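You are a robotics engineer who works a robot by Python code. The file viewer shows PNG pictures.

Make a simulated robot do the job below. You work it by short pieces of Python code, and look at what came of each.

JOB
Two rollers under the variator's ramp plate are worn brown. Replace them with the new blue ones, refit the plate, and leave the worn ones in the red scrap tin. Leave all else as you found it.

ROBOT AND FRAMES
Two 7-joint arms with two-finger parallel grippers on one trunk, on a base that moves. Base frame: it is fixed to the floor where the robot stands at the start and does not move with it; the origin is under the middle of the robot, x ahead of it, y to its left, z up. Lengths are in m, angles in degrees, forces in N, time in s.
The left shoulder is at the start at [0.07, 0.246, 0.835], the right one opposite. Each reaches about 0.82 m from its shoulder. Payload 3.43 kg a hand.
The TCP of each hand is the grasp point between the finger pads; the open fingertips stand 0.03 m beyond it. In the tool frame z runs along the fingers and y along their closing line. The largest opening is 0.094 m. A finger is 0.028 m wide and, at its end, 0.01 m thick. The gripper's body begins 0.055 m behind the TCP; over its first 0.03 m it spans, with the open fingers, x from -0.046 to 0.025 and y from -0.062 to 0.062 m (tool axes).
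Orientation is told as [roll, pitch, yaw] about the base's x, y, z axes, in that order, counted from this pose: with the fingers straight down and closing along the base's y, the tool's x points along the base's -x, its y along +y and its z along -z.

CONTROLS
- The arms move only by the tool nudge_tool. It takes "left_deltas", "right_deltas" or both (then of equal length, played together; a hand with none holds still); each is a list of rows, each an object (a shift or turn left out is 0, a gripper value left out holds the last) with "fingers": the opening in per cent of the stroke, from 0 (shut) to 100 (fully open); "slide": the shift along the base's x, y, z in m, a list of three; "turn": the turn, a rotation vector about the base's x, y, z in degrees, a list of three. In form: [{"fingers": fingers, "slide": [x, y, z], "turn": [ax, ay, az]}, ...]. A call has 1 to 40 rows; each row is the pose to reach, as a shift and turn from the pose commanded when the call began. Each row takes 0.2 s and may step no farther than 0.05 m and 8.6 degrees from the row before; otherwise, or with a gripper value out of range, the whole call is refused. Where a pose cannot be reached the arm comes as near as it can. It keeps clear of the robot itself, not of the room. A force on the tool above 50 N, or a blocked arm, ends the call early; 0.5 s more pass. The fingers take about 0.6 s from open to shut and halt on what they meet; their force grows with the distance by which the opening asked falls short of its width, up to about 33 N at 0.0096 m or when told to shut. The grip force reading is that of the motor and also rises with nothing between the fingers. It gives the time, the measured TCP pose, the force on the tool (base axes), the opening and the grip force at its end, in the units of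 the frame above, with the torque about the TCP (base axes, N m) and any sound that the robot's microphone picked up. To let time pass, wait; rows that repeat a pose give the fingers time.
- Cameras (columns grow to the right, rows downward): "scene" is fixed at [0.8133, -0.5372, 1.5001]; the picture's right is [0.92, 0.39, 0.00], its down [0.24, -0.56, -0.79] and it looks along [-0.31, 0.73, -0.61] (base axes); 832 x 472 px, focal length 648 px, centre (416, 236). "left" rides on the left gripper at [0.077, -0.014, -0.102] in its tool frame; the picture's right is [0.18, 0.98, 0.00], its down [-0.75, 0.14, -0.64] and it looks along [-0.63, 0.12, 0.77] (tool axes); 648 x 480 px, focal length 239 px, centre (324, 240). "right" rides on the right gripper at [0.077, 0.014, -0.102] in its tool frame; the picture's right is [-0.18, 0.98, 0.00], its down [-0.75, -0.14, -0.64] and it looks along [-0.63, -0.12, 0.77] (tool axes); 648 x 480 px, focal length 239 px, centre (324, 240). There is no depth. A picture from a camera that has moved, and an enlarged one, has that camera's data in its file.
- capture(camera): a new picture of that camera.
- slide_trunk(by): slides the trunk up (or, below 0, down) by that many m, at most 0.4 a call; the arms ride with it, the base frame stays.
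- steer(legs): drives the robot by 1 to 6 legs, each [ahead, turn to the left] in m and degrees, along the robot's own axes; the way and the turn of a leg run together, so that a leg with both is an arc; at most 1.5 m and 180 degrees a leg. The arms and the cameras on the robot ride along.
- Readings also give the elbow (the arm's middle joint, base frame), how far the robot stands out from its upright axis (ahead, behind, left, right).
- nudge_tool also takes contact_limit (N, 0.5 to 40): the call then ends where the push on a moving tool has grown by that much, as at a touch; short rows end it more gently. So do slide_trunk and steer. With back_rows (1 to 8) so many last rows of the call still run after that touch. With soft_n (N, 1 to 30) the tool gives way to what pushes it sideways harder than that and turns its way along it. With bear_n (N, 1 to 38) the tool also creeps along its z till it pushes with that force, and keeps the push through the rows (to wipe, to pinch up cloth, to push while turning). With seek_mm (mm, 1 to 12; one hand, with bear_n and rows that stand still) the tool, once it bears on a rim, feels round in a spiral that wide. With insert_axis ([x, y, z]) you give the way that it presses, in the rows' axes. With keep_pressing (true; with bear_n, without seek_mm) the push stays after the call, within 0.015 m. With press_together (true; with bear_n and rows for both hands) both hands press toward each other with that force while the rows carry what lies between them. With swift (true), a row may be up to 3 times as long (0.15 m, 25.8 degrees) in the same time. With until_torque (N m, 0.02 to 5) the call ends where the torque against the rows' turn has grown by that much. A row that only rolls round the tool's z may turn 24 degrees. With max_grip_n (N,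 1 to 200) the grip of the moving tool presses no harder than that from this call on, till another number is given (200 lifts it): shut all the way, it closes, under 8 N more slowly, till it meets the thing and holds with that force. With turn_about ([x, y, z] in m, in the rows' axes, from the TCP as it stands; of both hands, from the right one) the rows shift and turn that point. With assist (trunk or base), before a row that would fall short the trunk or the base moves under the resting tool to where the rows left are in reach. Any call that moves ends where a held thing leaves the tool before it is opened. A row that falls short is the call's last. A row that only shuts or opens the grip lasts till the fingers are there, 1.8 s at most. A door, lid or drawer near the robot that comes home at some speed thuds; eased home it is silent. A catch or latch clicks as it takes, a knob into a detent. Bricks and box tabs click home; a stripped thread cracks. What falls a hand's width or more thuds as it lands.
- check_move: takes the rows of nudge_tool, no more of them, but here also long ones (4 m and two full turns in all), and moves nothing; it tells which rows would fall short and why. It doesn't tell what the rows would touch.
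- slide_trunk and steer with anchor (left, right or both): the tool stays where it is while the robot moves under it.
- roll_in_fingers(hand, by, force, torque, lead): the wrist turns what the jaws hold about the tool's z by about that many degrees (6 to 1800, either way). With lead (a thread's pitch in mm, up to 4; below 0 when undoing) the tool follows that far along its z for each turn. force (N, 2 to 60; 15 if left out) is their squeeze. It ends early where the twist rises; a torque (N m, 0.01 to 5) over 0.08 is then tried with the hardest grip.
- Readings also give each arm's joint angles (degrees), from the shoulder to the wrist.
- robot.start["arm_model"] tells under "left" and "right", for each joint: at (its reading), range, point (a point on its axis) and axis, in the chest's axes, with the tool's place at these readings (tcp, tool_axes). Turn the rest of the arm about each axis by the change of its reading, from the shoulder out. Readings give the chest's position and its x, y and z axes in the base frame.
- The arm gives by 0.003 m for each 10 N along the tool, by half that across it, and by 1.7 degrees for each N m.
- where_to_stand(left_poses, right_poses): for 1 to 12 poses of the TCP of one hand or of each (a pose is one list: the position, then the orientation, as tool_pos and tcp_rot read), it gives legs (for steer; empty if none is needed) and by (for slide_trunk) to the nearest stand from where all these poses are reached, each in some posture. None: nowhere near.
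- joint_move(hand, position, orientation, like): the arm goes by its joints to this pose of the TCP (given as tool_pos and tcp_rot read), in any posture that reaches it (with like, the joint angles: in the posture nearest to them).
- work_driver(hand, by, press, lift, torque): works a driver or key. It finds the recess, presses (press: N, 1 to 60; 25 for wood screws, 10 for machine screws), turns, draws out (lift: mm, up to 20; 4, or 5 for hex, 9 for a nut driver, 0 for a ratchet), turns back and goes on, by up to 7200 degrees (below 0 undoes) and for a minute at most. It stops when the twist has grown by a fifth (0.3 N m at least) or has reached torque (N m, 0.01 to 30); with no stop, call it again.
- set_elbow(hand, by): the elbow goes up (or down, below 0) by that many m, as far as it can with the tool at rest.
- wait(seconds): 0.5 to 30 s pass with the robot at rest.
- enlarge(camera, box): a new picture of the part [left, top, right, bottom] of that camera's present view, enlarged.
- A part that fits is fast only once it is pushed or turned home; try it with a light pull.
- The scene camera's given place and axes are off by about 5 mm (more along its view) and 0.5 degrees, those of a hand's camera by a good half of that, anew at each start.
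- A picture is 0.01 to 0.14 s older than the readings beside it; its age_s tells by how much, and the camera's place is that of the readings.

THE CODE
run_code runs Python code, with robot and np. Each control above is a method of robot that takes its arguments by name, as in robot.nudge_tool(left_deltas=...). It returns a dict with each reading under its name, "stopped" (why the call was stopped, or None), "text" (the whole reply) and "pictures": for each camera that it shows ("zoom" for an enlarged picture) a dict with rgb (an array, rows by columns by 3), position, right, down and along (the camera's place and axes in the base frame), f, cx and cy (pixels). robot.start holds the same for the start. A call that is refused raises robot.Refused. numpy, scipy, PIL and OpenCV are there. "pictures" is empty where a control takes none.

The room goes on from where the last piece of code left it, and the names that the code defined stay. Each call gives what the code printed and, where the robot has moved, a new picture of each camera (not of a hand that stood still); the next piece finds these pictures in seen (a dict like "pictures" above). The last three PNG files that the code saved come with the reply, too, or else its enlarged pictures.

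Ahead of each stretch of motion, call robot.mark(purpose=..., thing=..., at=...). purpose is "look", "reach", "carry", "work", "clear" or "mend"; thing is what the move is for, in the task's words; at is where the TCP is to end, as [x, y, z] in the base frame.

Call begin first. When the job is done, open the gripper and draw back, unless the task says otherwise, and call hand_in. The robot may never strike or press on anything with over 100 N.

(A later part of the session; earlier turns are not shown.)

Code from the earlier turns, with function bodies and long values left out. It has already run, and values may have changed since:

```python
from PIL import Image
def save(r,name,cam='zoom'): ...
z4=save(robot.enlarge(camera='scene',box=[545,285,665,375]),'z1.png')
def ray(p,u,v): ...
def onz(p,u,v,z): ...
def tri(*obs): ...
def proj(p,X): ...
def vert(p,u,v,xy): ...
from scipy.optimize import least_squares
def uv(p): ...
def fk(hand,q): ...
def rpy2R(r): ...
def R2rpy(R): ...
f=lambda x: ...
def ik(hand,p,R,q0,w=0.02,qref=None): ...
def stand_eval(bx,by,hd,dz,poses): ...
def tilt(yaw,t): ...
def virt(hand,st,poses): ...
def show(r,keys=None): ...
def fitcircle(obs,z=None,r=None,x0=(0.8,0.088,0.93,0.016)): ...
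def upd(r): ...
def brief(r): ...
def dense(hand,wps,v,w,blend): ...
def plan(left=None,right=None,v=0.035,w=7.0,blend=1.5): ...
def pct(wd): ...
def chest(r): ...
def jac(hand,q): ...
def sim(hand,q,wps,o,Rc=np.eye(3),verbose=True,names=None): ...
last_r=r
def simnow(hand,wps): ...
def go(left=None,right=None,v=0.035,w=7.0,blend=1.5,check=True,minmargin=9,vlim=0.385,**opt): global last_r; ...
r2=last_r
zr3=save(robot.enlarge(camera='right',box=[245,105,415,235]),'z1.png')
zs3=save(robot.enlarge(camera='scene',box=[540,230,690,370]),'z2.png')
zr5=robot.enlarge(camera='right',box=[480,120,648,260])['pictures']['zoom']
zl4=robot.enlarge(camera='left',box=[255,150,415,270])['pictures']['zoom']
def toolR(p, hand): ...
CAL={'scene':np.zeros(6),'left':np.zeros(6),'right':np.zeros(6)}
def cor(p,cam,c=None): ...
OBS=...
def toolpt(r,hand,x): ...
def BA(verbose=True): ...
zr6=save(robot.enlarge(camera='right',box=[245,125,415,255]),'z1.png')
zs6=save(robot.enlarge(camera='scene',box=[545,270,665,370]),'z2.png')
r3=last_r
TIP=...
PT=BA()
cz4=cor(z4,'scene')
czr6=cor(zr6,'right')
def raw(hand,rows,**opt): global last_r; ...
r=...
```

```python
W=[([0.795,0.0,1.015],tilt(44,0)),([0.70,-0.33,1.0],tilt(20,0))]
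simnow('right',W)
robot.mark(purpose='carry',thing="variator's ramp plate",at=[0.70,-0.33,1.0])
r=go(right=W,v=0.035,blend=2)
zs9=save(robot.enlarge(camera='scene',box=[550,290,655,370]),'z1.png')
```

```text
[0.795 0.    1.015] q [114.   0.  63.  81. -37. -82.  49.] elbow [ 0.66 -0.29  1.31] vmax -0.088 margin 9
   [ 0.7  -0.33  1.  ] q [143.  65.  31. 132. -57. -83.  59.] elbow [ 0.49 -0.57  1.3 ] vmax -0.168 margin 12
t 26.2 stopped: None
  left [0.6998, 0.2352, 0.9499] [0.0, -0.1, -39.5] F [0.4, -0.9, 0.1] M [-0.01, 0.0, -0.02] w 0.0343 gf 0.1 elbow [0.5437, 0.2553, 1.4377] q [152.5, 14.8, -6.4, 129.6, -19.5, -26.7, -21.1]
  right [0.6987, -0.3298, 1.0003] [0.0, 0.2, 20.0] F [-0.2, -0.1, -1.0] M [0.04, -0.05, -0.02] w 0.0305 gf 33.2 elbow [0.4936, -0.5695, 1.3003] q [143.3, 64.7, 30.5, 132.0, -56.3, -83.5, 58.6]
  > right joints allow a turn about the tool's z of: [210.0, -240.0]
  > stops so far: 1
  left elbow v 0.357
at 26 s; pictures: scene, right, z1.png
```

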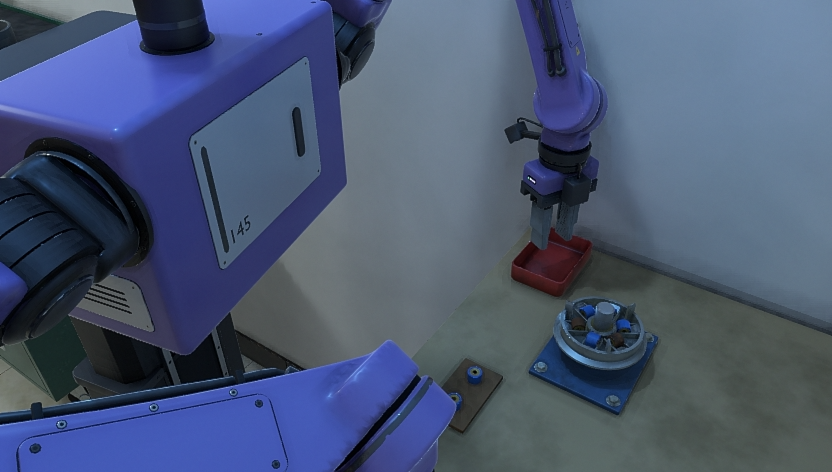

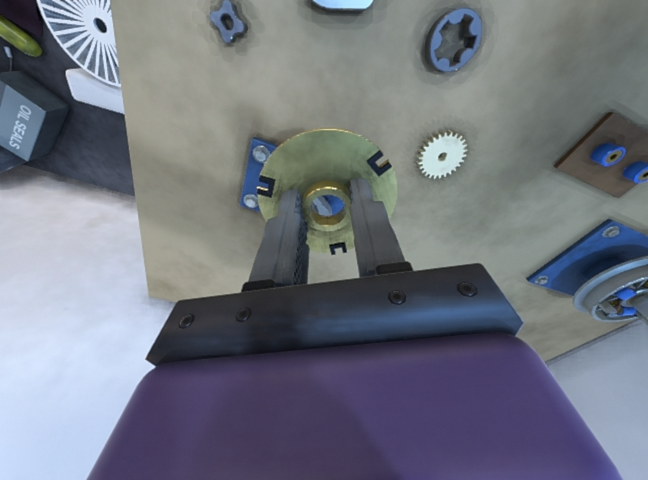

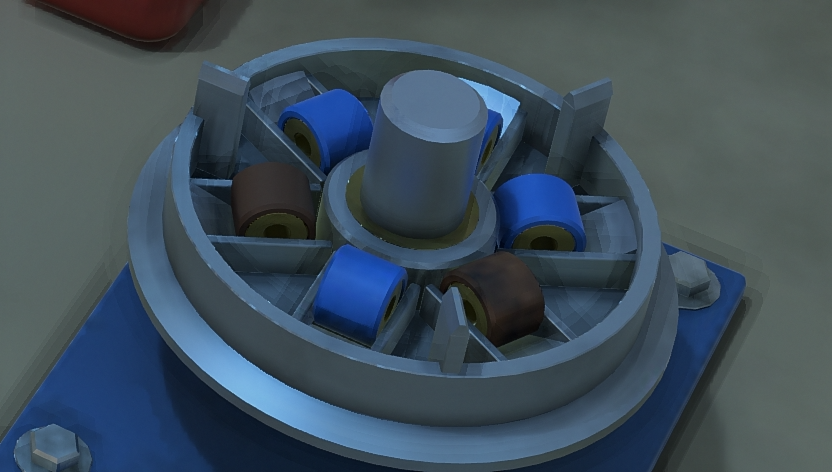

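```python
import cv2
def bright(im,g=0.6): return (np.clip((im/255.)**g,0,1)*255).astype(np.uint8)
CV=np.array([0.7996,0.0883])
czs9=cor(zs9,'scene')
# outer wall top inner/outer edge, boss
def fit_z_r(p,pts):
    def res(x): return [(np.linalg.norm(onz(p,u,v,x[0])[:2]-CV)-x[1])*1000 for u,v in pts]
    s=least_squares(res,[0.92,0.04],x_scale=0.001);return s.x.round(4),np.abs(s.fun).max().round(2)
print('wall outer',fit_z_r(czs9,[(172,170),(200,255),(290,335),(400,372),(470,378),(580,352),(645,295),(660,240),(640,178),(520,75),(370,38),(270,53)]))
print('wall inner',fit_z_r(czs9,[(190,170),(213,245),(300,325),(400,356),(480,363),(570,340),(625,295),(641,240),(620,180),(510,84),(370,50),(275,65)]))
print('boss',fit_z_r(czs9,[(325,190),(345,240),(430,270),(480,255),(497,215),(350,153)]))
for z in (0.908,0.911,0.914):
    print(z)
    for nm,pts in {'197 near wall':[(210,238),(330,243)],'197 far wall':[(192,181),(232,183)],'17 near':[(502,251),(635,256)],'17 far':[(578,199),(622,199)],'-43 left':[(428,288),(503,359)],'-43 right':[(545,311),(573,338)]}.items():
        P=np.array([onz(czs9,u,v,z)[:2]-CV for u,v in pts]);d=P[1]-P[0];d/=np.linalg.norm(d)
        print('  ',nm,'ang',round(np.degrees(np.arctan2(d[1],d[0])),1),'offset',round(1000*(d[0]*P[0][1]-d[1]*P[0][0]),1),'r',(np.linalg.norm(P,axis=1)*1000).round(1))
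    for nm,(u,v) in {'197 face':(277,234),'17 face':(544,241),'137 face':(302,145),'-43 face':(463,312)}.items():
        P=onz(czs9,u,v,z)[:2]-CV;print('  ',nm,np.degrees(np.arctan2(P[1],P[0])).round(1),(np.linalg.norm(P)*1000).round(1))
Image.fromarray(bright(cv2.resize(zs9['rgb'][30:400,160:680],None,fx=2.4,fy=2.4,interpolation=cv2.INTER_CUBIC))).save('z1.png')
```

```text
wall outer (array([0.9201, 0.0507]), np.float64(1.09))
wall inner (array([0.9201, 0.0468]), np.float64(1.07))
boss (array([0.9182, 0.0185]), np.float64(1.11))
0.908
   197 near wall ang 19.2 offset -1.6 r [41.9 16.4]
   197 far wall ang 18.4 offset 15.1 r [46.5 38.4]
   17 near ang 19.5 offset -1.9 r [20.2 48.2]
   17 far ang 22.5 offset 12.7 r [42.2 51.4]
   -43 left ang -38.8 offset -5.2 r [14.  36.4]
   -43 right ang -40.3 offset 12.7 r [32.2 40.3]
   197 face -161.8 27.4
   17 face 22.5 29.7
   137 face 141.7 33.8
   -43 face -47.7 22.1
0.911
   197 near wall ang 19.2 offset -4.6 r [42.9 17.8]
   197 far wall ang 18.4 offset 12.0 r [46.3 38. ]
   17 near ang 19.5 offset -4.9 r [19.6 47.2]
   17 far ang 22.5 offset 9.7 r [40.1 49.4]
   -43 left ang -38.8 offset -7.6 r [16.8 38.6]
   -43 right ang -40.3 offset 10.3 r [33.2 41.4]
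   197 face -155.7 28.3
   17 face 16.6 28.6
   137 face 146.1 31.7
   -43 face -52.5 24.5
0.914
   197 near wall ang 19.2 offset -7.6 r [44.1 19.6]
   197 far wall ang 18.4 offset 8.9 r [46.3 37.9]
   17 near ang 19.5 offset -7.9 r [19.6 46.4]
   17 far ang 22.5 offset 6.7 r [38.1 47.5]
   -43 left ang -38.8 offset -10.0 r [19.6 41. ]
   -43 right ang -40.3 offset 7.9 r [34.4 42.8]
   197 face -150.0 29.5
   17 face 10.2 27.8
   137 face 151.1 29.8
   -43 face -56.5 27.0
at 26 s; pictures: z1.png
```

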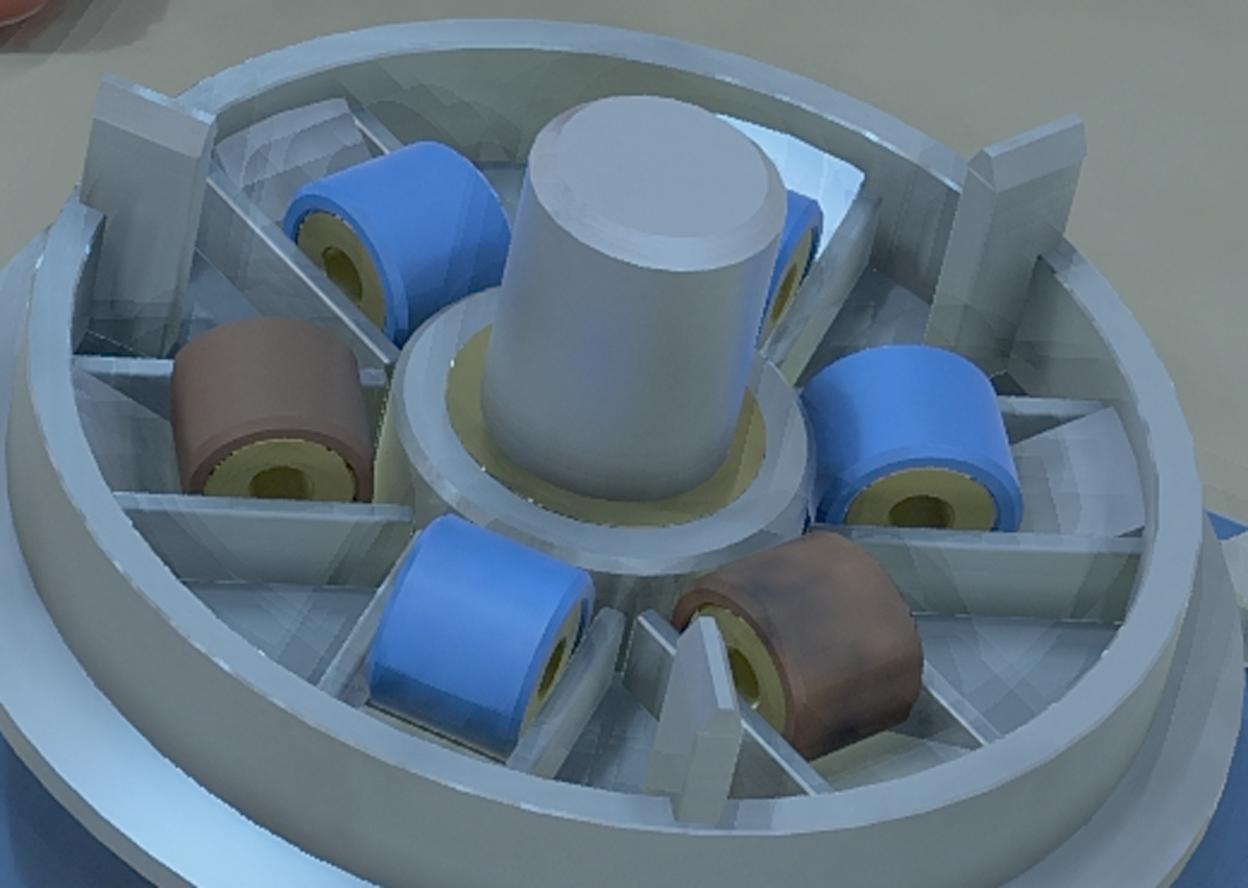

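```python
def intool(p,cam,r,hand,u,v,axis=0,val=0.014):
    o,d=ray(cor(p,cam),u,v);R=rpy2R(r[hand+'_tcp_rot']);o=R.T@(o-np.array(r[hand+'_tool_pos']));d=R.T@d
    return o+d*(val-o[axis])/d[axis]
for nm,(u,v) in dict(tipin=(188,96),padback=(164,92),tipround=(135,87),out1=(110,108),out2=(92,178),step=(53,184),thick=(32,250),thick2=(10,305),ridge=(194,205),
                     Rtipin=(435,140),Rpad=(455,143),Rround=(485,148),Rout1=(505,170),Rout2=(526,248),Rstep=(572,266),Rthick=(600,350)).items():
    print(nm,[(intool(zl4,'left',r2,'left',u,v,0,x)*1000).round(1) for x in (0.014,0.012)])
print(r2['left_width']/2)
```

```text
tipin [array([ 14. , -18.2,  29.6]), array([ 12. , -18.2,  33.8])]
padback [array([ 14. , -21.6,  29.5]), array([ 12. , -21.7,  33.8])]
tipround [array([ 14. , -25.7,  29.5]), array([ 12. , -26. ,  33.7])]
out1 [array([ 14. , -28.2,  21.9]), array([ 12. , -28.6,  25.8])]
out2 [array([ 14. , -27.9,   3.1]), array([ 12. , -28.2,   6.5])]
step [array([ 14. , -32. ,   0.4]), array([ 12. , -32.5,   3.6])]
thick [array([ 14. , -31.8, -13.4]), array([ 12. , -32.3, -10.6])]
thick2 [array([ 14. , -32.1, -23.1]), array([ 12. , -32.6, -20.7])]
ridge [array([ 14. , -15.4,   0.8]), array([ 12. , -15.4,   4.1])]
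Rtipin [array([14. , 18.3, 29.6]), array([12. , 19.5, 33.8])]
Rpad [array([14. , 21.4, 29.7]), array([12. , 22.7, 34. ])]
Rround [array([14. , 26.1, 29.9]), array([12. , 27.5, 34.1])]
Rout1 [array([14. , 28. , 23.9]), array([12. , 29.5, 28. ])]
Rout2 [array([14. , 26.9,  3.5]), array([12. , 28.4,  6.9])]
Rstep [array([14. , 32.5,  1. ]), array([12. , 34.1,  4.3])]
Rthick [array([ 14. ,  31.6, -15.8]), array([ 12. ,  33.2, -13. ])]
0.01715
at 26 s; pictures: none, as the robot has not moved
```

```python
PHI=19.3;ZA=0.914
def chan(ang):
    a=np.radians(ang);return np.array([np.cos(a),np.sin(a),0]),np.array([-np.sin(a),np.cos(a),0])
def cpose(ang,yaw,t,xc,yc,zc):
    # TCP pose that puts the lowest finger corner line at channel coordinates (mm)
    er,et=chan(ang);R=tilt(yaw,t)
    corner=np.array([-0.014 if t>0 else 0.014,0,0.03])
    P=np.r_[CV,ZA]+er*xc/1000+et*yc/1000+np.array([0,0,zc/1000])
    return P-R@corner,R
p,R=cpose(PHI+180,PHI,18,22.5,0.8,30);print(p,R2rpy(R))
W=[([0.725,0.205,1.01],tilt(-25,6),pct(0.017)),(p+[0,0.012,0.03],tilt(PHI-3,17)),(p,R)]
simnow('left',W+[cpose(PHI+180,PHI,18,22.5,0.8,0)])
robot.mark(purpose='reach',thing='worn brown roller',at=cpose(PHI+180,PHI,18,22.5,0.8,1)[0].round(4).tolist())
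r=go(left=W,v=0.03,blend=1.5)
if r: zl10=save(robot.enlarge(camera='left',box=[250,110,410,230]),'z1.png');r10=r
```

```text
[0.77481189 0.07877169 0.97685793] [-1.59027734e-15  1.80000000e+01  1.93000000e+01]
   [0.725 0.205 1.01 ] q [157.   8.  -0. 123.  -2. -47.  -4.] elbow [0.53 0.21 1.46] vmax 0.347 margin 13
   [0.775 0.091 1.007] q [143.  -5.   7. 101.  27. -68.  38.] elbow [0.59 0.15 1.42] vmax 0.307 margin 14
   [0.775 0.079 0.977] q [139.  -7.   8.  99.  28. -64.  40.] elbow [0.6  0.14 1.4 ] vmax 0.256 margin 16
   [0.775 0.079 0.947] q [134.  -7.   7.  98.  27. -61.  38.] elbow [0.62 0.14 1.38] vmax 0.255 margin 16
t 29.0 stopped: None
  left [0.7752, 0.0798, 0.9781] [0.3, 17.9, 18.9] F [0.1, -0.7, -0.1] M [-0.01, 0.04, -0.02] w 0.0173 gf 0.1 elbow [0.6023, 0.1375, 1.3985] q [138.6, -6.8, 7.8, 99.1, 27.9, -64.9, 39.8]
  right [0.6989, -0.33, 1.0004] [-0.1, 0.2, 20.0] F [0.6, -0.8, -1.3] M [0.02, -0.01, 0.02] w 0.0305 gf 32.7 elbow [0.4936, -0.5695, 1.3003] q [143.3, 64.7, 30.5, 132.0, -56.3, -83.5, 58.6]
  > left joints allow a turn about the tool's z of: [320.0, -50.0]
  > stops so far: 1
  left elbow v 0.253
at 29 s; pictures: scene, left, z1.png
```

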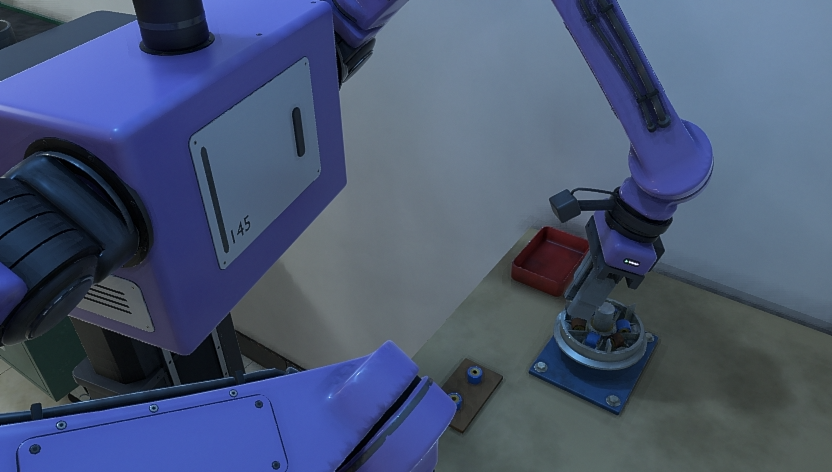

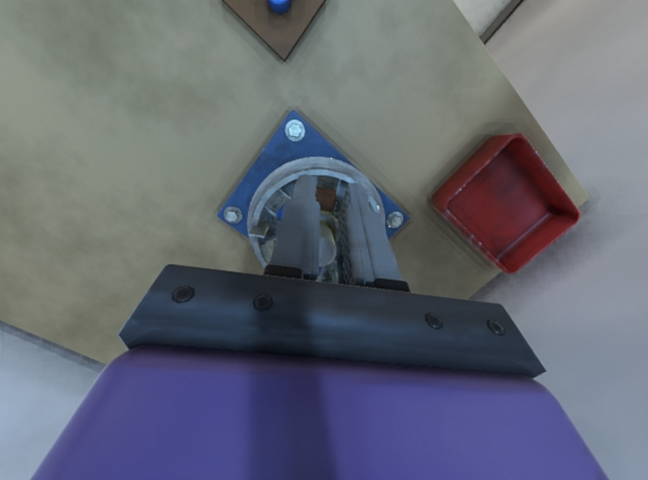

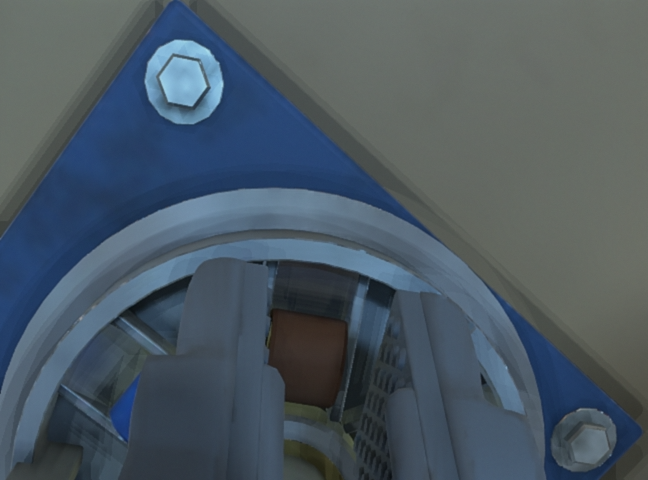

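```python
zl11=robot.enlarge(camera='left',box=[205,145,421,305])['pictures']['zoom']
zl12=robot.enlarge(camera='left',box=[280,160,388,241])['pictures']['zoom']
zs10=robot.enlarge(camera='scene',box=[545,275,655,360])['pictures']['zoom']
def big(p,name,k=2,g=0.65,lines=None,cam=None):
    im=bright(cv2.resize(p['rgb'],None,fx=k,fy=k,interpolation=cv2.INTER_CUBIC),g).copy()
    if lines:
        q=cor(p,cam)
        for P,col in lines:
            pts=np.array([proj(q,X) for X in P])*k+(k-1)/2*0
            cv2.polylines(im,[np.round(pts*16).astype(np.int32)],False,col,1,cv2.LINE_AA,4)
    Image.fromarray(im).save(name)
big(zl11,'z1.png');big(zl12,'z2.png');big(zs10,'z3.png',1.5)
```

```text
at 29 s; pictures: z1.png, z2.png, z3.png
```

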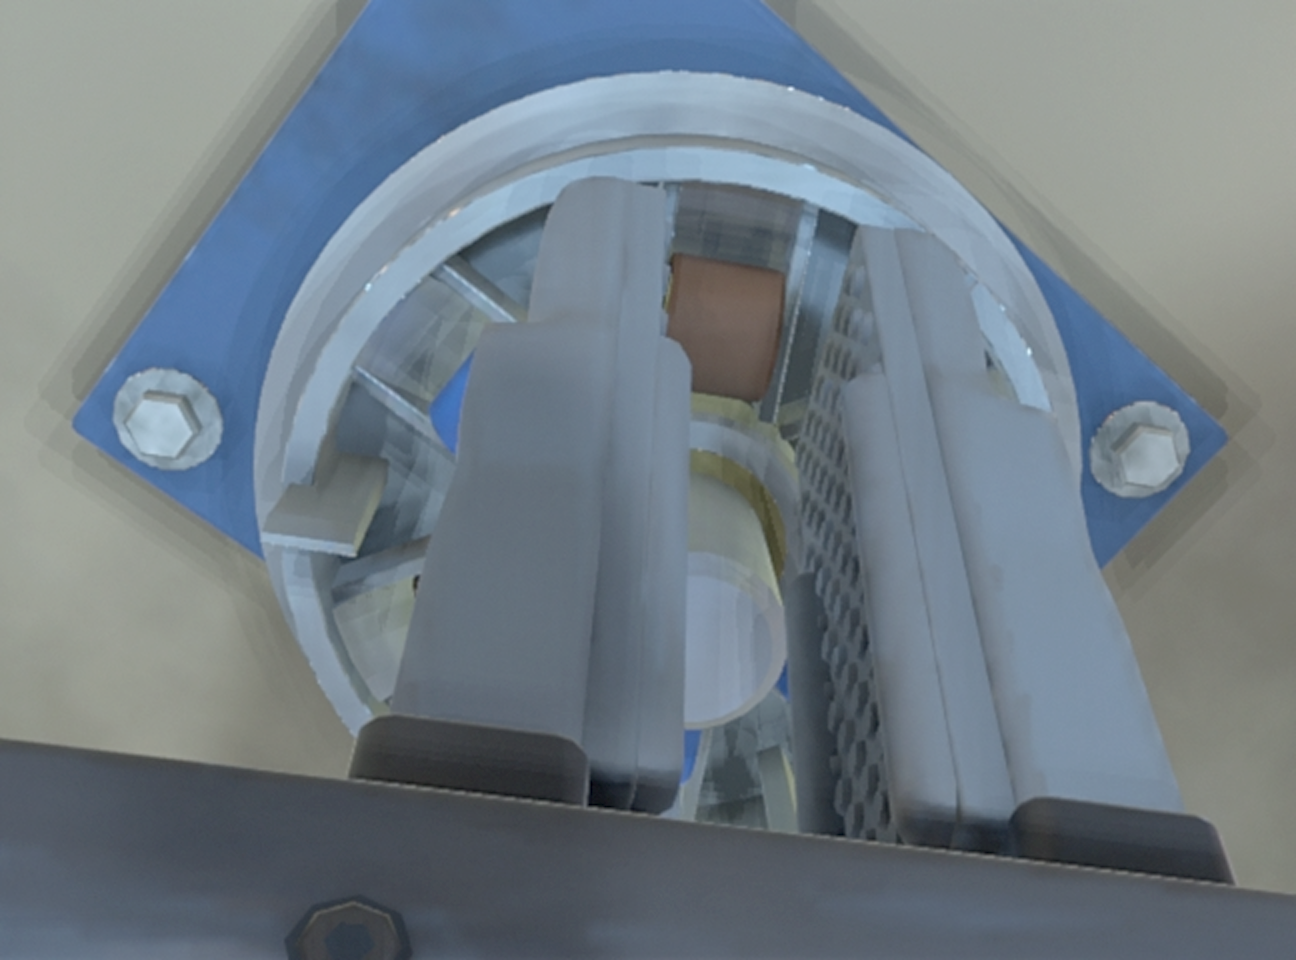

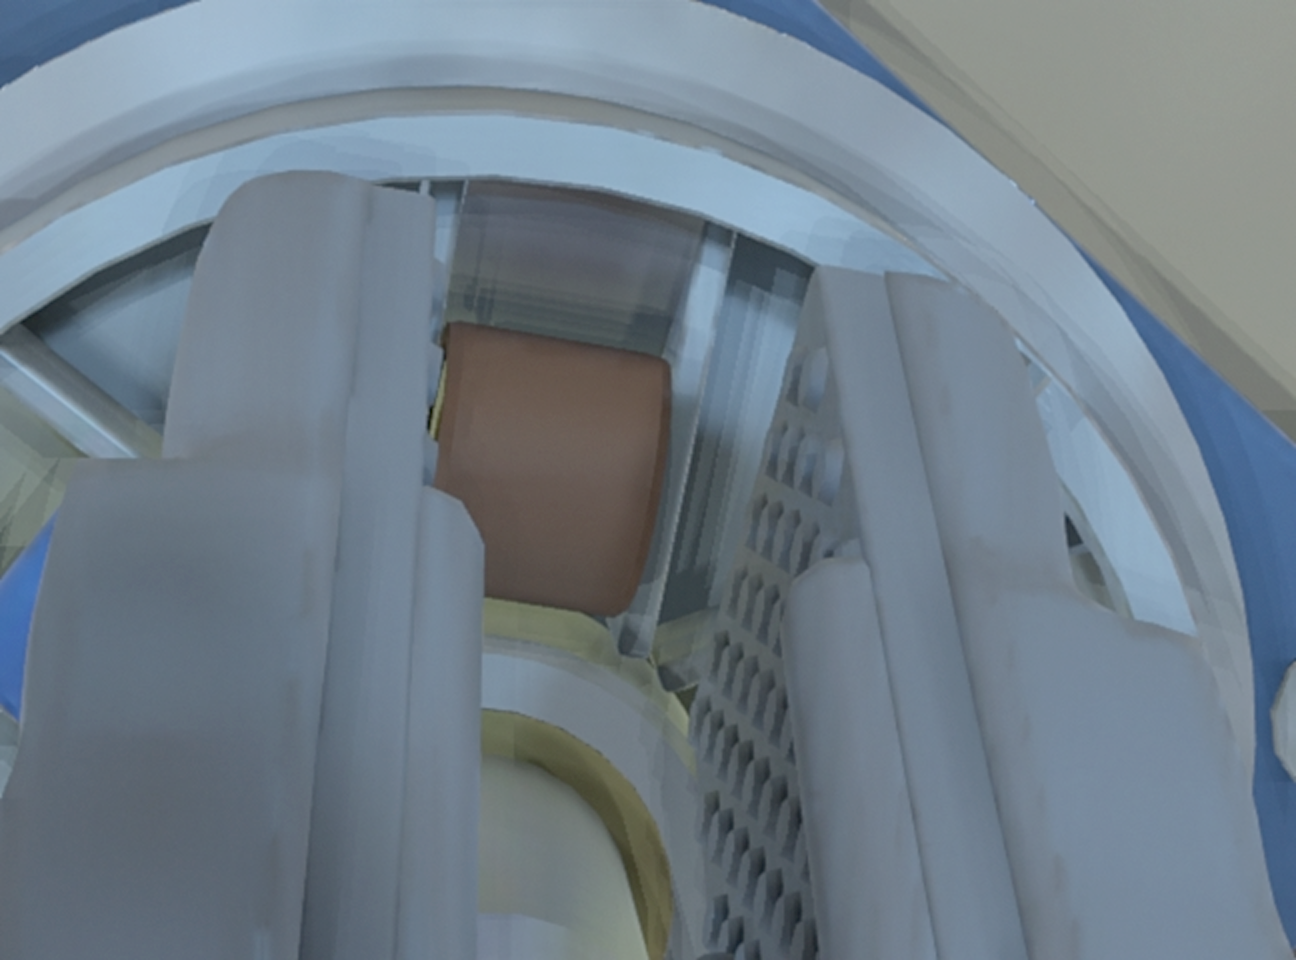

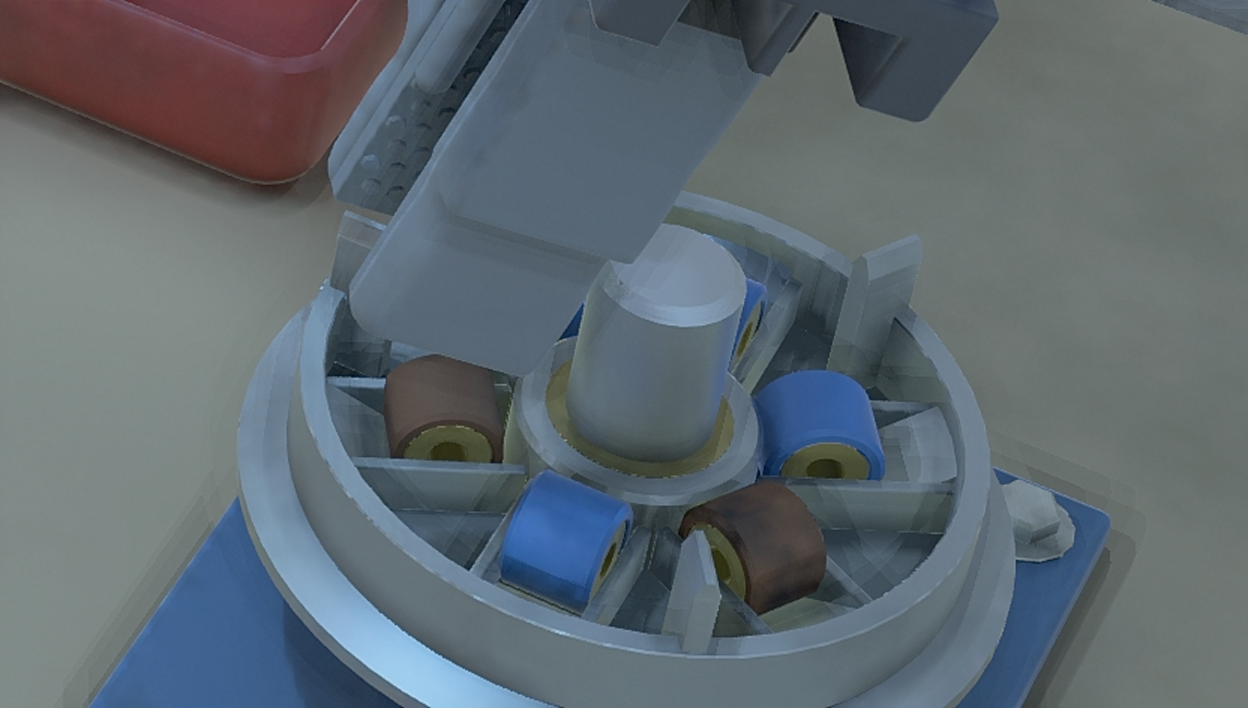

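```python
OBS['b1'].append(('left',zl10,183,81));OBS['b2'].append(('left',zl11,158/2,426/2));OBS['b4'].append(('left',zl11,1150/2,458/2))
TIP+=[(r10,'left',1,-1,'left',zl12,433/2,196/2),(r10,'left',1,1,'left',zl12,817/2,266/2)]
c9=lambda u,v:(160+u/2.4,30+v/2.4)
M0=dict(cx=0.7996,cy=0.0883,phi=np.radians(19.3)*0.04,ri=0.038,ro=0.049,ht=0.00175,zt=0.936,zs=0.932,rwo=0.0507,rwi=0.0468,zw=0.920,yi=0.0076,yo=0.009,zc=0.914)
def mp(m,ang,x,y,z):
    a=np.radians(ang)+m['phi']/0.04
    return np.array([m['cx']+x*np.cos(a)-y*np.sin(a),m['cy']+x*np.sin(a)+y*np.cos(a),z])
MP=[(30,'ri',0,'zt','scene',zs9,*c9(985,152)),(30,'ro',0,'zt','scene',zs9,*c9(1078,116)),(30,'ri',-1,'zs','scene',zs9,*c9(997,192)),(30,'ro',-1,'zs','scene',zs9,*c9(1086,153)),(30,'ri',1,'zs','scene',zs9,*c9(968,175)),
(150,'ro',0,'zt','scene',zs9,*c9(107,76)),(150,'ri',0,'zt','scene',zs9,*c9(212,113)),(150,'ro',1,'zs','scene',zs9,*c9(92,115)),(150,'ri',1,'zs','scene',zs9,*c9(200,153)),
(270,'ri',0,'zt','scene',zs9,*c9(705,618)),(270,'ro',0,'zt','scene',zs9,*c9(728,708)),(270,'ro',-1,'zs','scene',zs9,*c9(700,742)),(270,'ro',1,'zs','scene',zs9,*c9(740,738)),
(270,'ro',0,'zt','right',zr6,15,228),(270,'ri',0,'zt','right',zr6,82,248),(150,'ri',0,'zt','right',zr6,515,160),(150,'ro',0,'zt','right',zr6,572,115),
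(270,'ri',0,'zt','left',zl11,355/2,555/2),(270,'ro',0,'zt','left',zl11,265/2,542/2)]
MC=[('rwo','zw','scene',zs9,[(172,170),(200,255),(290,335),(400,372),(470,378),(580,352),(645,295),(660,240),(640,178),(520,75),(370,38),(270,53)]),
('rwi','zw','scene',zs9,[(190,170),(213,245),(300,325),(400,356),(480,363),(570,340),(625,295),(641,240),(620,180),(510,84),(370,50),(275,65)]),
('rwi','zw','left',zl11,[(u/2,v/2) for u,v in [(316,470),(352,368),(440,262),(545,203),(700,180),(820,205),(335,625),(390,705)]]),
('rwo','zw','left',zl11,[(u/2,v/2) for u,v in [(286,470),(325,350),(420,232),(560,160),(700,147),(830,172),(1030,350),(312,650)]])]
# channel wall top edges: (channel angle, side, 'yi'/'yo', cam, picture, points)
ML=[(180,-1,'yi','left',zl12,[(708/2,225/2),(678/2,358/2)]),(180,-1,'yo','left',zl12,[(735/2,235/2),(690/2,480/2),(652/2,650/2)]),(180,1,'yi','left',zl12,[(465/2,183/2),(450/2,290/2)]),
(180,1,'yi','scene',zs9,[c9(115,493),c9(410,506)]),(180,1,'yo','scene',zs9,[c9(122,507),c9(410,520)]),(180,-1,'yo','scene',zs9,[c9(78,358),c9(170,361)]),
(0,-1,'yi','scene',zs9,[c9(830,527),c9(1140,539)]),(0,-1,'yo','scene',zs9,[c9(850,541),c9(1140,552)]),(0,1,'yo','scene',zs9,[c9(1000,398),c9(1105,402)])]
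def BA2():
    global M,PT
    names=list(OBS);X0=np.array([tri(*[(cor(p,c),u,v) for c,p,u,v in OBS[n]])[0] for n in names])
    cams=['scene','left','right'];sig={'scene':[.005,.005,.008]+[np.radians(.5)]*3,'left':[.003]*3+[np.radians(.3)]*3,'right':[.003]*3+[np.radians(.3)]*3}
    mk=list(M0);nm=len(mk)
    def res(x):
        c={k:x[6*i:6*i+6] for i,k in enumerate(cams)};tip=x[18:21];m=dict(zip(mk,x[21:21+nm]));X=x[21+nm:].reshape(-1,3);out=[];cache={}
        def C(p,cam):
            if id(p) not in cache: cache[id(p)]=cor(p,cam,c[cam])
            return cache[id(p)]
        def pr(P,cam,p,u,v,s):
            q=C(p,cam);return list((proj(q,P)-[u,v])/(1+s/np.linalg.norm(P-q['position'])*p['f']))
        for n,P in zip(names,X):
            for cam,p,u,v in OBS[n]: out+=pr(P,cam,p,u,v,0.0004)
        for r_,h,sx,sy,cam,p,u,v in TIP: out+=pr(toolpt(r_,h,[tip[0]*sx,sy*(r_[h+'_width']/2+tip[1]),tip[2]]),cam,p,u,v,0.0002)
        for ang,rk,s,zk,cam,p,u,v in MP: out+=pr(mp(m,ang,m[rk],s*m['ht'],m[zk]),cam,p,u,v,0.0003)
        for rk,zk,cam,p,pts in MC:
            for u,v in pts: P=onz(C(p,cam),u,v,m[zk]);out.append((np.hypot(P[0]-m['cx'],P[1]-m['cy'])-m[rk])/0.0007)
        for ang,s,yk,cam,p,pts in ML:
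            a=np.radians(ang)+m['phi']/0.04
            for u,v in pts: P=onz(C(p,cam),u,v,m['zc']);out.append((-(P[0]-m['cx'])*np.sin(a)+(P[1]-m['cy'])*np.cos(a)-s*m[yk])/0.0004)
        out+=list((X[names.index('shaft')][:2]-[m['cx'],m['cy']])/0.0002)
        for k in cams: out+=list(c[k]/sig[k])
        out+=list((tip-[0.0135,0.0005,0.0297])/0.0007)
        return np.array(out)
    s=least_squares(res,np.r_[np.concatenate([CAL[k] for k in cams]),0.0135,0.0005,0.03,[M0[k] for k in mk],X0.ravel()],x_scale=0.001)
    for i,k in enumerate(cams): CAL[k]=s.x[6*i:6*i+6]
    M=dict(zip(mk,s.x[21:21+nm]));PT=dict(zip(names,s.x[21+nm:].reshape(-1,3)))
    sd=np.sqrt(np.diag(np.linalg.inv(s.jac.T@s.jac)))[21:21+nm]
    print('rms',np.sqrt((s.fun**2).mean()),'max',np.abs(s.fun).max(),'tip',s.x[18:21].round(4))
    for k in cams: print(k,(CAL[k][:3]*1000).round(1),np.degrees(CAL[k][3:]).round(2))
    print({k:(round(float(v)*1000,2),round(float(e)*1000,2)) for (k,v),e in zip(M.items(),sd)},'phi',np.degrees(M['phi']/0.04))
    print({k:v.round(4).tolist() for k,v in PT.items() if k in ('A','B','shaft','c3')})
BA2()
CV=np.array([M['cx'],M['cy']]);PHI=np.degrees(M['phi']/0.04);ZA=M['zc']
def inch(P,ang):
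    er,et=chan(ang);d=np.array(P)-np.r_[CV,ZA];return (np.array([d@er,d@et,d[2]])*1000).round(1)
print('rib corner',M['ri']*np.cos(np.radians(30))+M['ht']*.5,M['ri']*.5-M['ht']*np.cos(np.radians(30)))
q=cor(zl12,'left')
for nm,(u,v,z) in dict(outL=(450,323,ZA+0.002),outR=(663,357,ZA+0.002),topL=(437,470,ZA+0.008),topR=(664,470,ZA+0.008),inR=(620,614,ZA)).items(): print(nm,inch(onz(q,u/2,v/2,z),PHI+180))
print('cam',inch(q['position'],PHI+180))
for sy in (-1,1): print('corner',inch(toolpt(r10,'left',[-0.014,sy*r10['left_width']/2,0.03]),PHI+180))
```

```text
rms 0.8165530424725844 max 3.357034777609864 tip [0.0139 0.001  0.0293]
scene [ 0.6 -4.1 -6.8] [ 0.13 -0.12  0.49]
left [-2.2  0.3  4.9] [-0.3   0.14  0.22]
right [-3.1 -2.4 -2.2] [-0.14  0.18 -0.01]
{'cx': (799.65, 0.22), 'cy': (89.47, 0.22), 'phi': (13.03, 0.11), 'ri': (39.75, 0.2), 'ro': (50.11, 0.21), 'ht': (1.6, 0.22), 'zt': (934.79, 0.67), 'zs': (930.84, 0.71), 'rwo': (50.96, 0.2), 'rwi': (46.94, 0.19), 'zw': (919.66, 0.68), 'yi': (7.66, 0.15), 'yo': (9.5, 0.13), 'zc': (914.06, 0.67)} phi 18.6696067720101
{'A': [0.6573, -0.0618, 0.8791], 'B': [0.6671, -0.0127, 0.8792], 'shaft': [0.7998, 0.0893, 0.9493], 'c3': [0.6991, 0.0061, 0.8653]}
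rib corner 0.0352237581732182 0.018486509700701037
outL [37.   7.1  2. ]
outR [37.1 -6.4  2. ]
topL [29.1  6.9  8. ]
topR [31.3 -7.   8. ]
inR [19.8 -7.1  0. ]
cam [ 66.8  19.3 179.9]
corner [22.1  9.8 31.2]
corner [22.2 -7.5 31.2]
at 29 s; pictures: none, as the robot has not moved
```

```python
def where(r,ang,t):
    cx_=-0.014 if t>0 else 0.014
    print('  corners',[inch(toolpt(r,'left',[cx_,sy*r['left_width']/2,0.03]),ang).tolist() for sy in (-1,1)])
r=go(left=[cpose(PHI+180,PHI,18,23.2,1.0,20),cpose(PHI+180,PHI,18,23.2,1.0,1.3)],v=0.006,blend=0.3,contact_limit=3)
where(r,PHI+180,18);r11=r
zl13=robot.enlarge(camera='left',box=[280,160,388,241])['pictures']['zoom']
zs11=robot.enlarge(camera='scene',box=[545,275,655,360])['pictures']['zoom']
big(zl13,'z1.png',1.5);big(zs11,'z2.png',1.5)
```

```text
t 30.9 stopped: stopped in row 6 (left hand): the force on the tool changed by as much as was asked; the commanded pose now lies on the row's line, as far along as the tool got
  left [0.7752, 0.0788, 0.9561] [-0.1, 18.3, 18.7] F [0.5, 0.4, -0.3] M [0.01, 0.01, 0.0] w 0.0173 gf 0.0 elbow [0.6118, 0.1391, 1.3859] q [135.3, -6.7, 7.5, 98.4, 27.1, -62.1, 38.1]
  right [0.6986, -0.33, 1.0004] [-0.1, 0.2, 20.0] F [-0.2, 0.1, -1.3] M [0.0, -0.01, -0.01] w 0.0305 gf 32.7 elbow [0.4936, -0.5695, 1.3003] q [143.3, 64.7, 30.5, 132.0, -56.3, -83.5, 58.6]
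  > left joints allow a turn about the tool's z of: [310.0, -50.0]
  > stops so far: 1
  > stopped in row 6 (left hand): the force on the tool changed by as much as was asked; the commanded pose now lies on the row's line, as far along as the tool got
  left elbow v 0.256
  corners [[22.7, 11.0, 9.2], [22.7, -6.3, 9.2]]
at 31 s; pictures: scene, left, z1.png, z2.png
```

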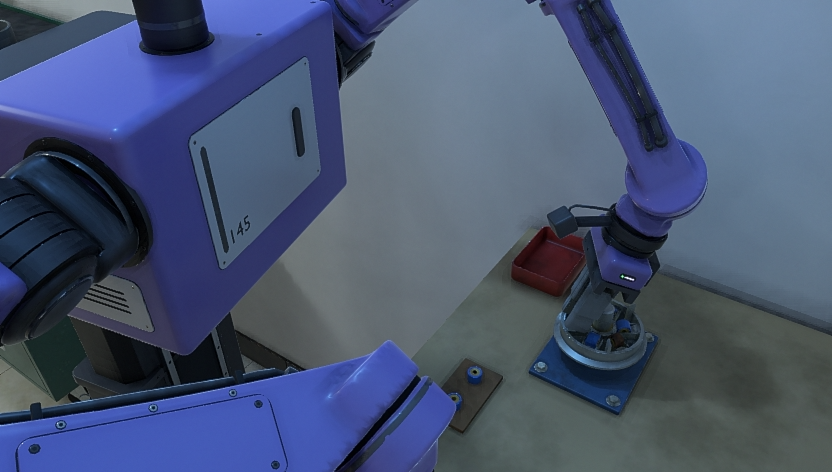

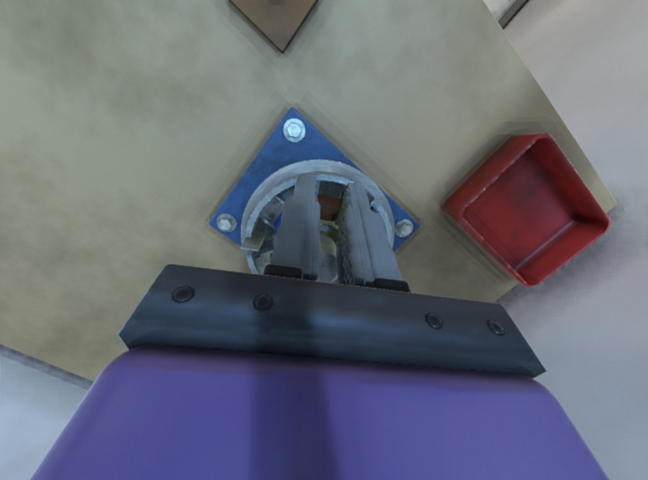

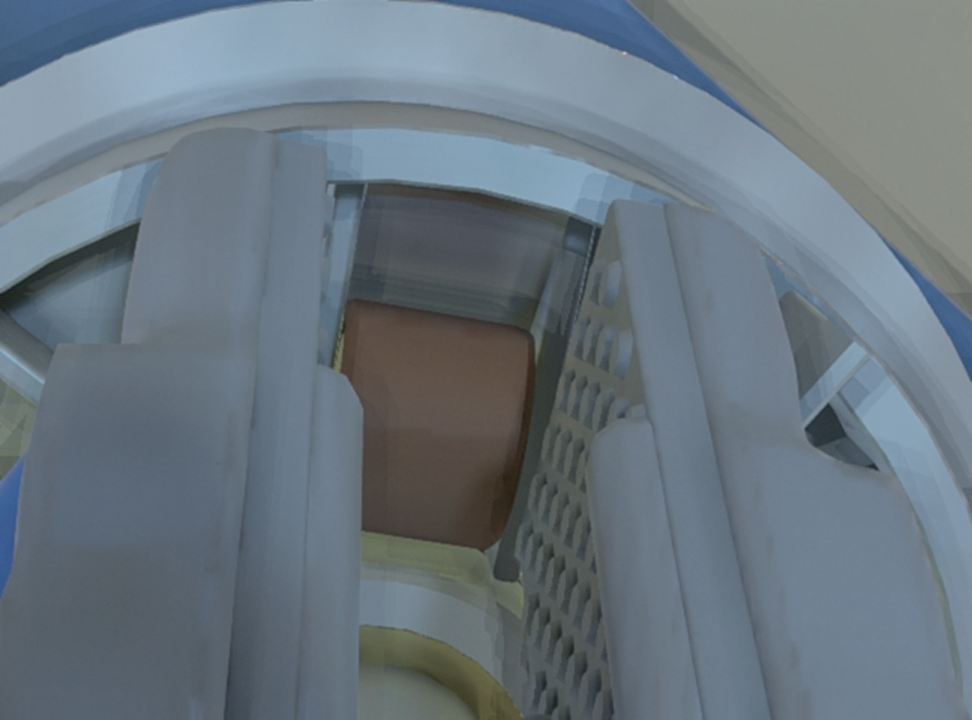

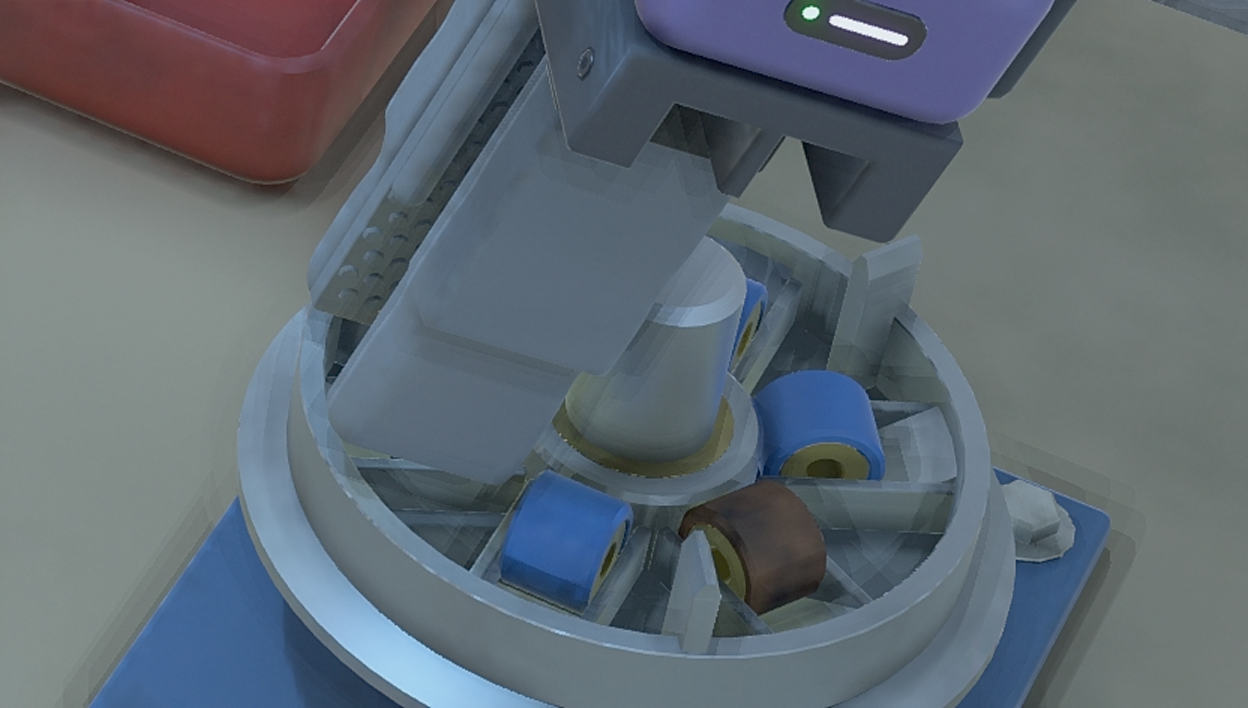

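```python
def model_lines(r=None,ang=None):
    m=M;L=[];t=np.linspace(0,2*np.pi,80)
    for rr,z in ((m['rwi'],m['zw']),(m['rwo'],m['zw']),(0.0115,0.9475)): L.append(([[m['cx']+rr*np.cos(a),m['cy']+rr*np.sin(a),z] for a in t],(255,255,0)))
    for a in (30,150,270):
        for rr in (m['ri'],m['ro']): L.append(([mp(m,a,rr,y,z) for y,z in ((-m['ht'],m['zw']),(-m['ht'],m['zs']),(0,m['zt']),(m['ht'],m['zs']),(m['ht'],m['zw']))],(0,255,0)))
        L.append(([mp(m,a,m['ri'],0,m['zt']),mp(m,a,m['ro'],0,m['zt'])],(0,255,0)))
    for a in range(0,360,60):
        for s in (-1,1):
            L.append(([mp(m,a,0.018,s*m['yi'],m['zc']),mp(m,a,0.046,s*m['yi'],m['zc'])],(0,255,255)))
            L.append(([mp(m,a,RC+0.009*np.cos(b),s*0.006,ZR+0.009*np.sin(b)) for b in np.linspace(0,np.pi,20)],(255,0,255)))
    if r is not None:
        w=r['left_width']/2
        for s in (-1,1):
            L.append(([toolpt(r,'left',[x,s*(w+y),0.0295]) for x,y in ((0.014,0.001),(0.014,0.0105),(-0.014,0.0105),(-0.014,0.001),(0.014,0.001))],(255,0,0)))
    return L
RC=0.0282;ZR=0.914
big(zl13,'z1.png',2,lines=model_lines(r11),cam='left');big(zs11,'z2.png',1.5,lines=model_lines(r11),cam='scene')
```

```text
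at 31 s; pictures: z1.png, z2.png
```

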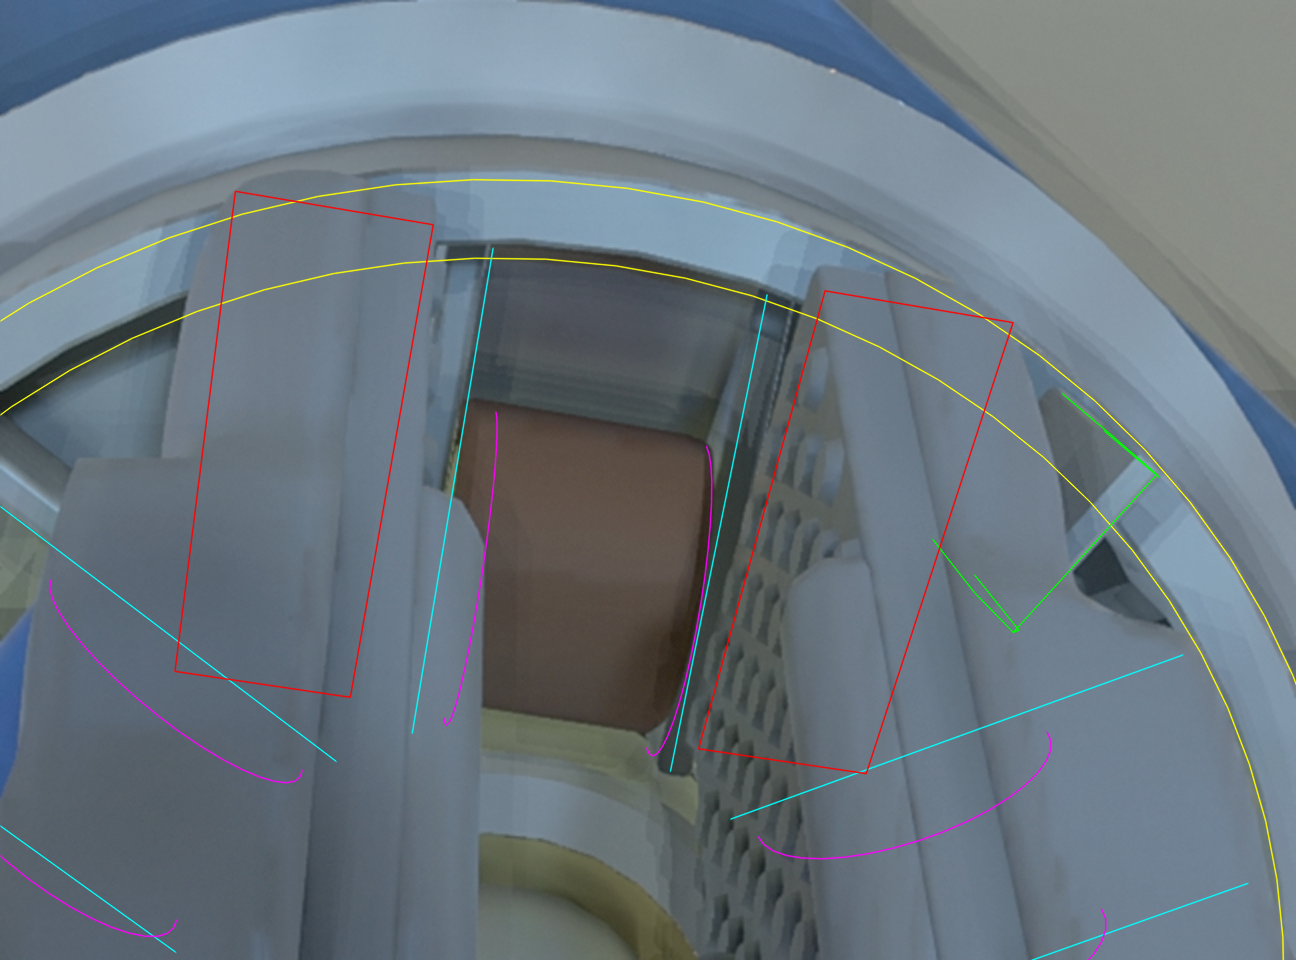

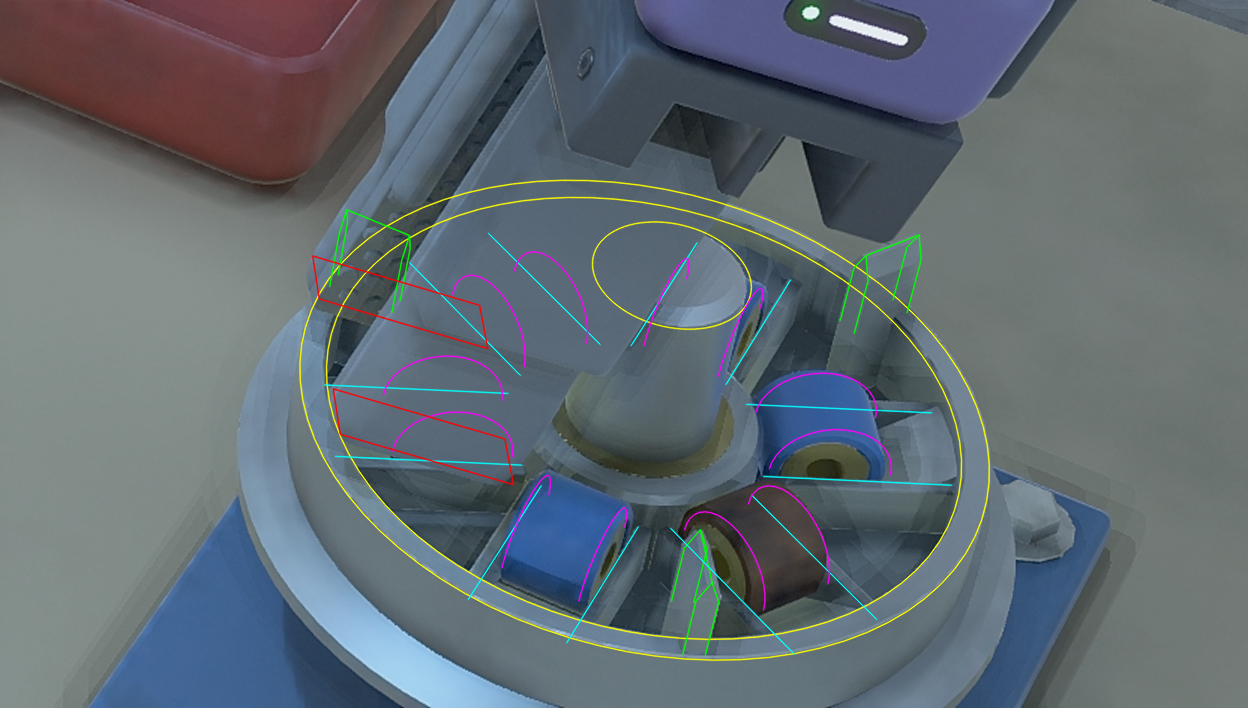

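```python
er,et=chan(PHI+180)
d=er*0.0003+et*0.0002
r=raw('left',[{'slide':(d+[0,0,-z]).tolist()} for z in (0.002,0.004,0.006,0.0078)],contact_limit=6)
where(r,PHI+180,18);r12=r
zl14=robot.enlarge(camera='left',box=[280,160,388,241])['pictures']['zoom']
zs12=robot.enlarge(camera='scene',box=[545,275,655,360])['pictures']['zoom']
big(zl14,'z1.png',1.5);big(zs12,'z2.png',1.5)
```

```text
t 32.0 stopped: None
  left [0.7744, 0.0792, 0.9476] [-0.1, 18.3, 18.6] F [-0.9, 0.7, 2.7] M [0.04, 0.05, 0.03] w 0.0174 gf 0.7 elbow [0.6148, 0.1375, 1.3828] q [134.2, -6.9, 7.5, 98.1, 26.9, -61.2, 37.7]
  right [0.6987, -0.3298, 1.0004] [-0.1, 0.2, 20.0] F [-0.5, 0.2, -1.5] M [-0.02, 0.0, -0.02] w 0.0305 gf 33.3 elbow [0.4936, -0.5695, 1.3003] q [143.3, 64.7, 30.5, 132.0, -56.3, -83.5, 58.6]
  > left joints allow a turn about the tool's z of: [310.0, -60.0]
  > stops so far: 1
  corners [[23.3, 10.4, 0.7], [23.3, -7.0, 0.7]]
at 32 s; pictures: scene, left, z1.png, z2.png
```

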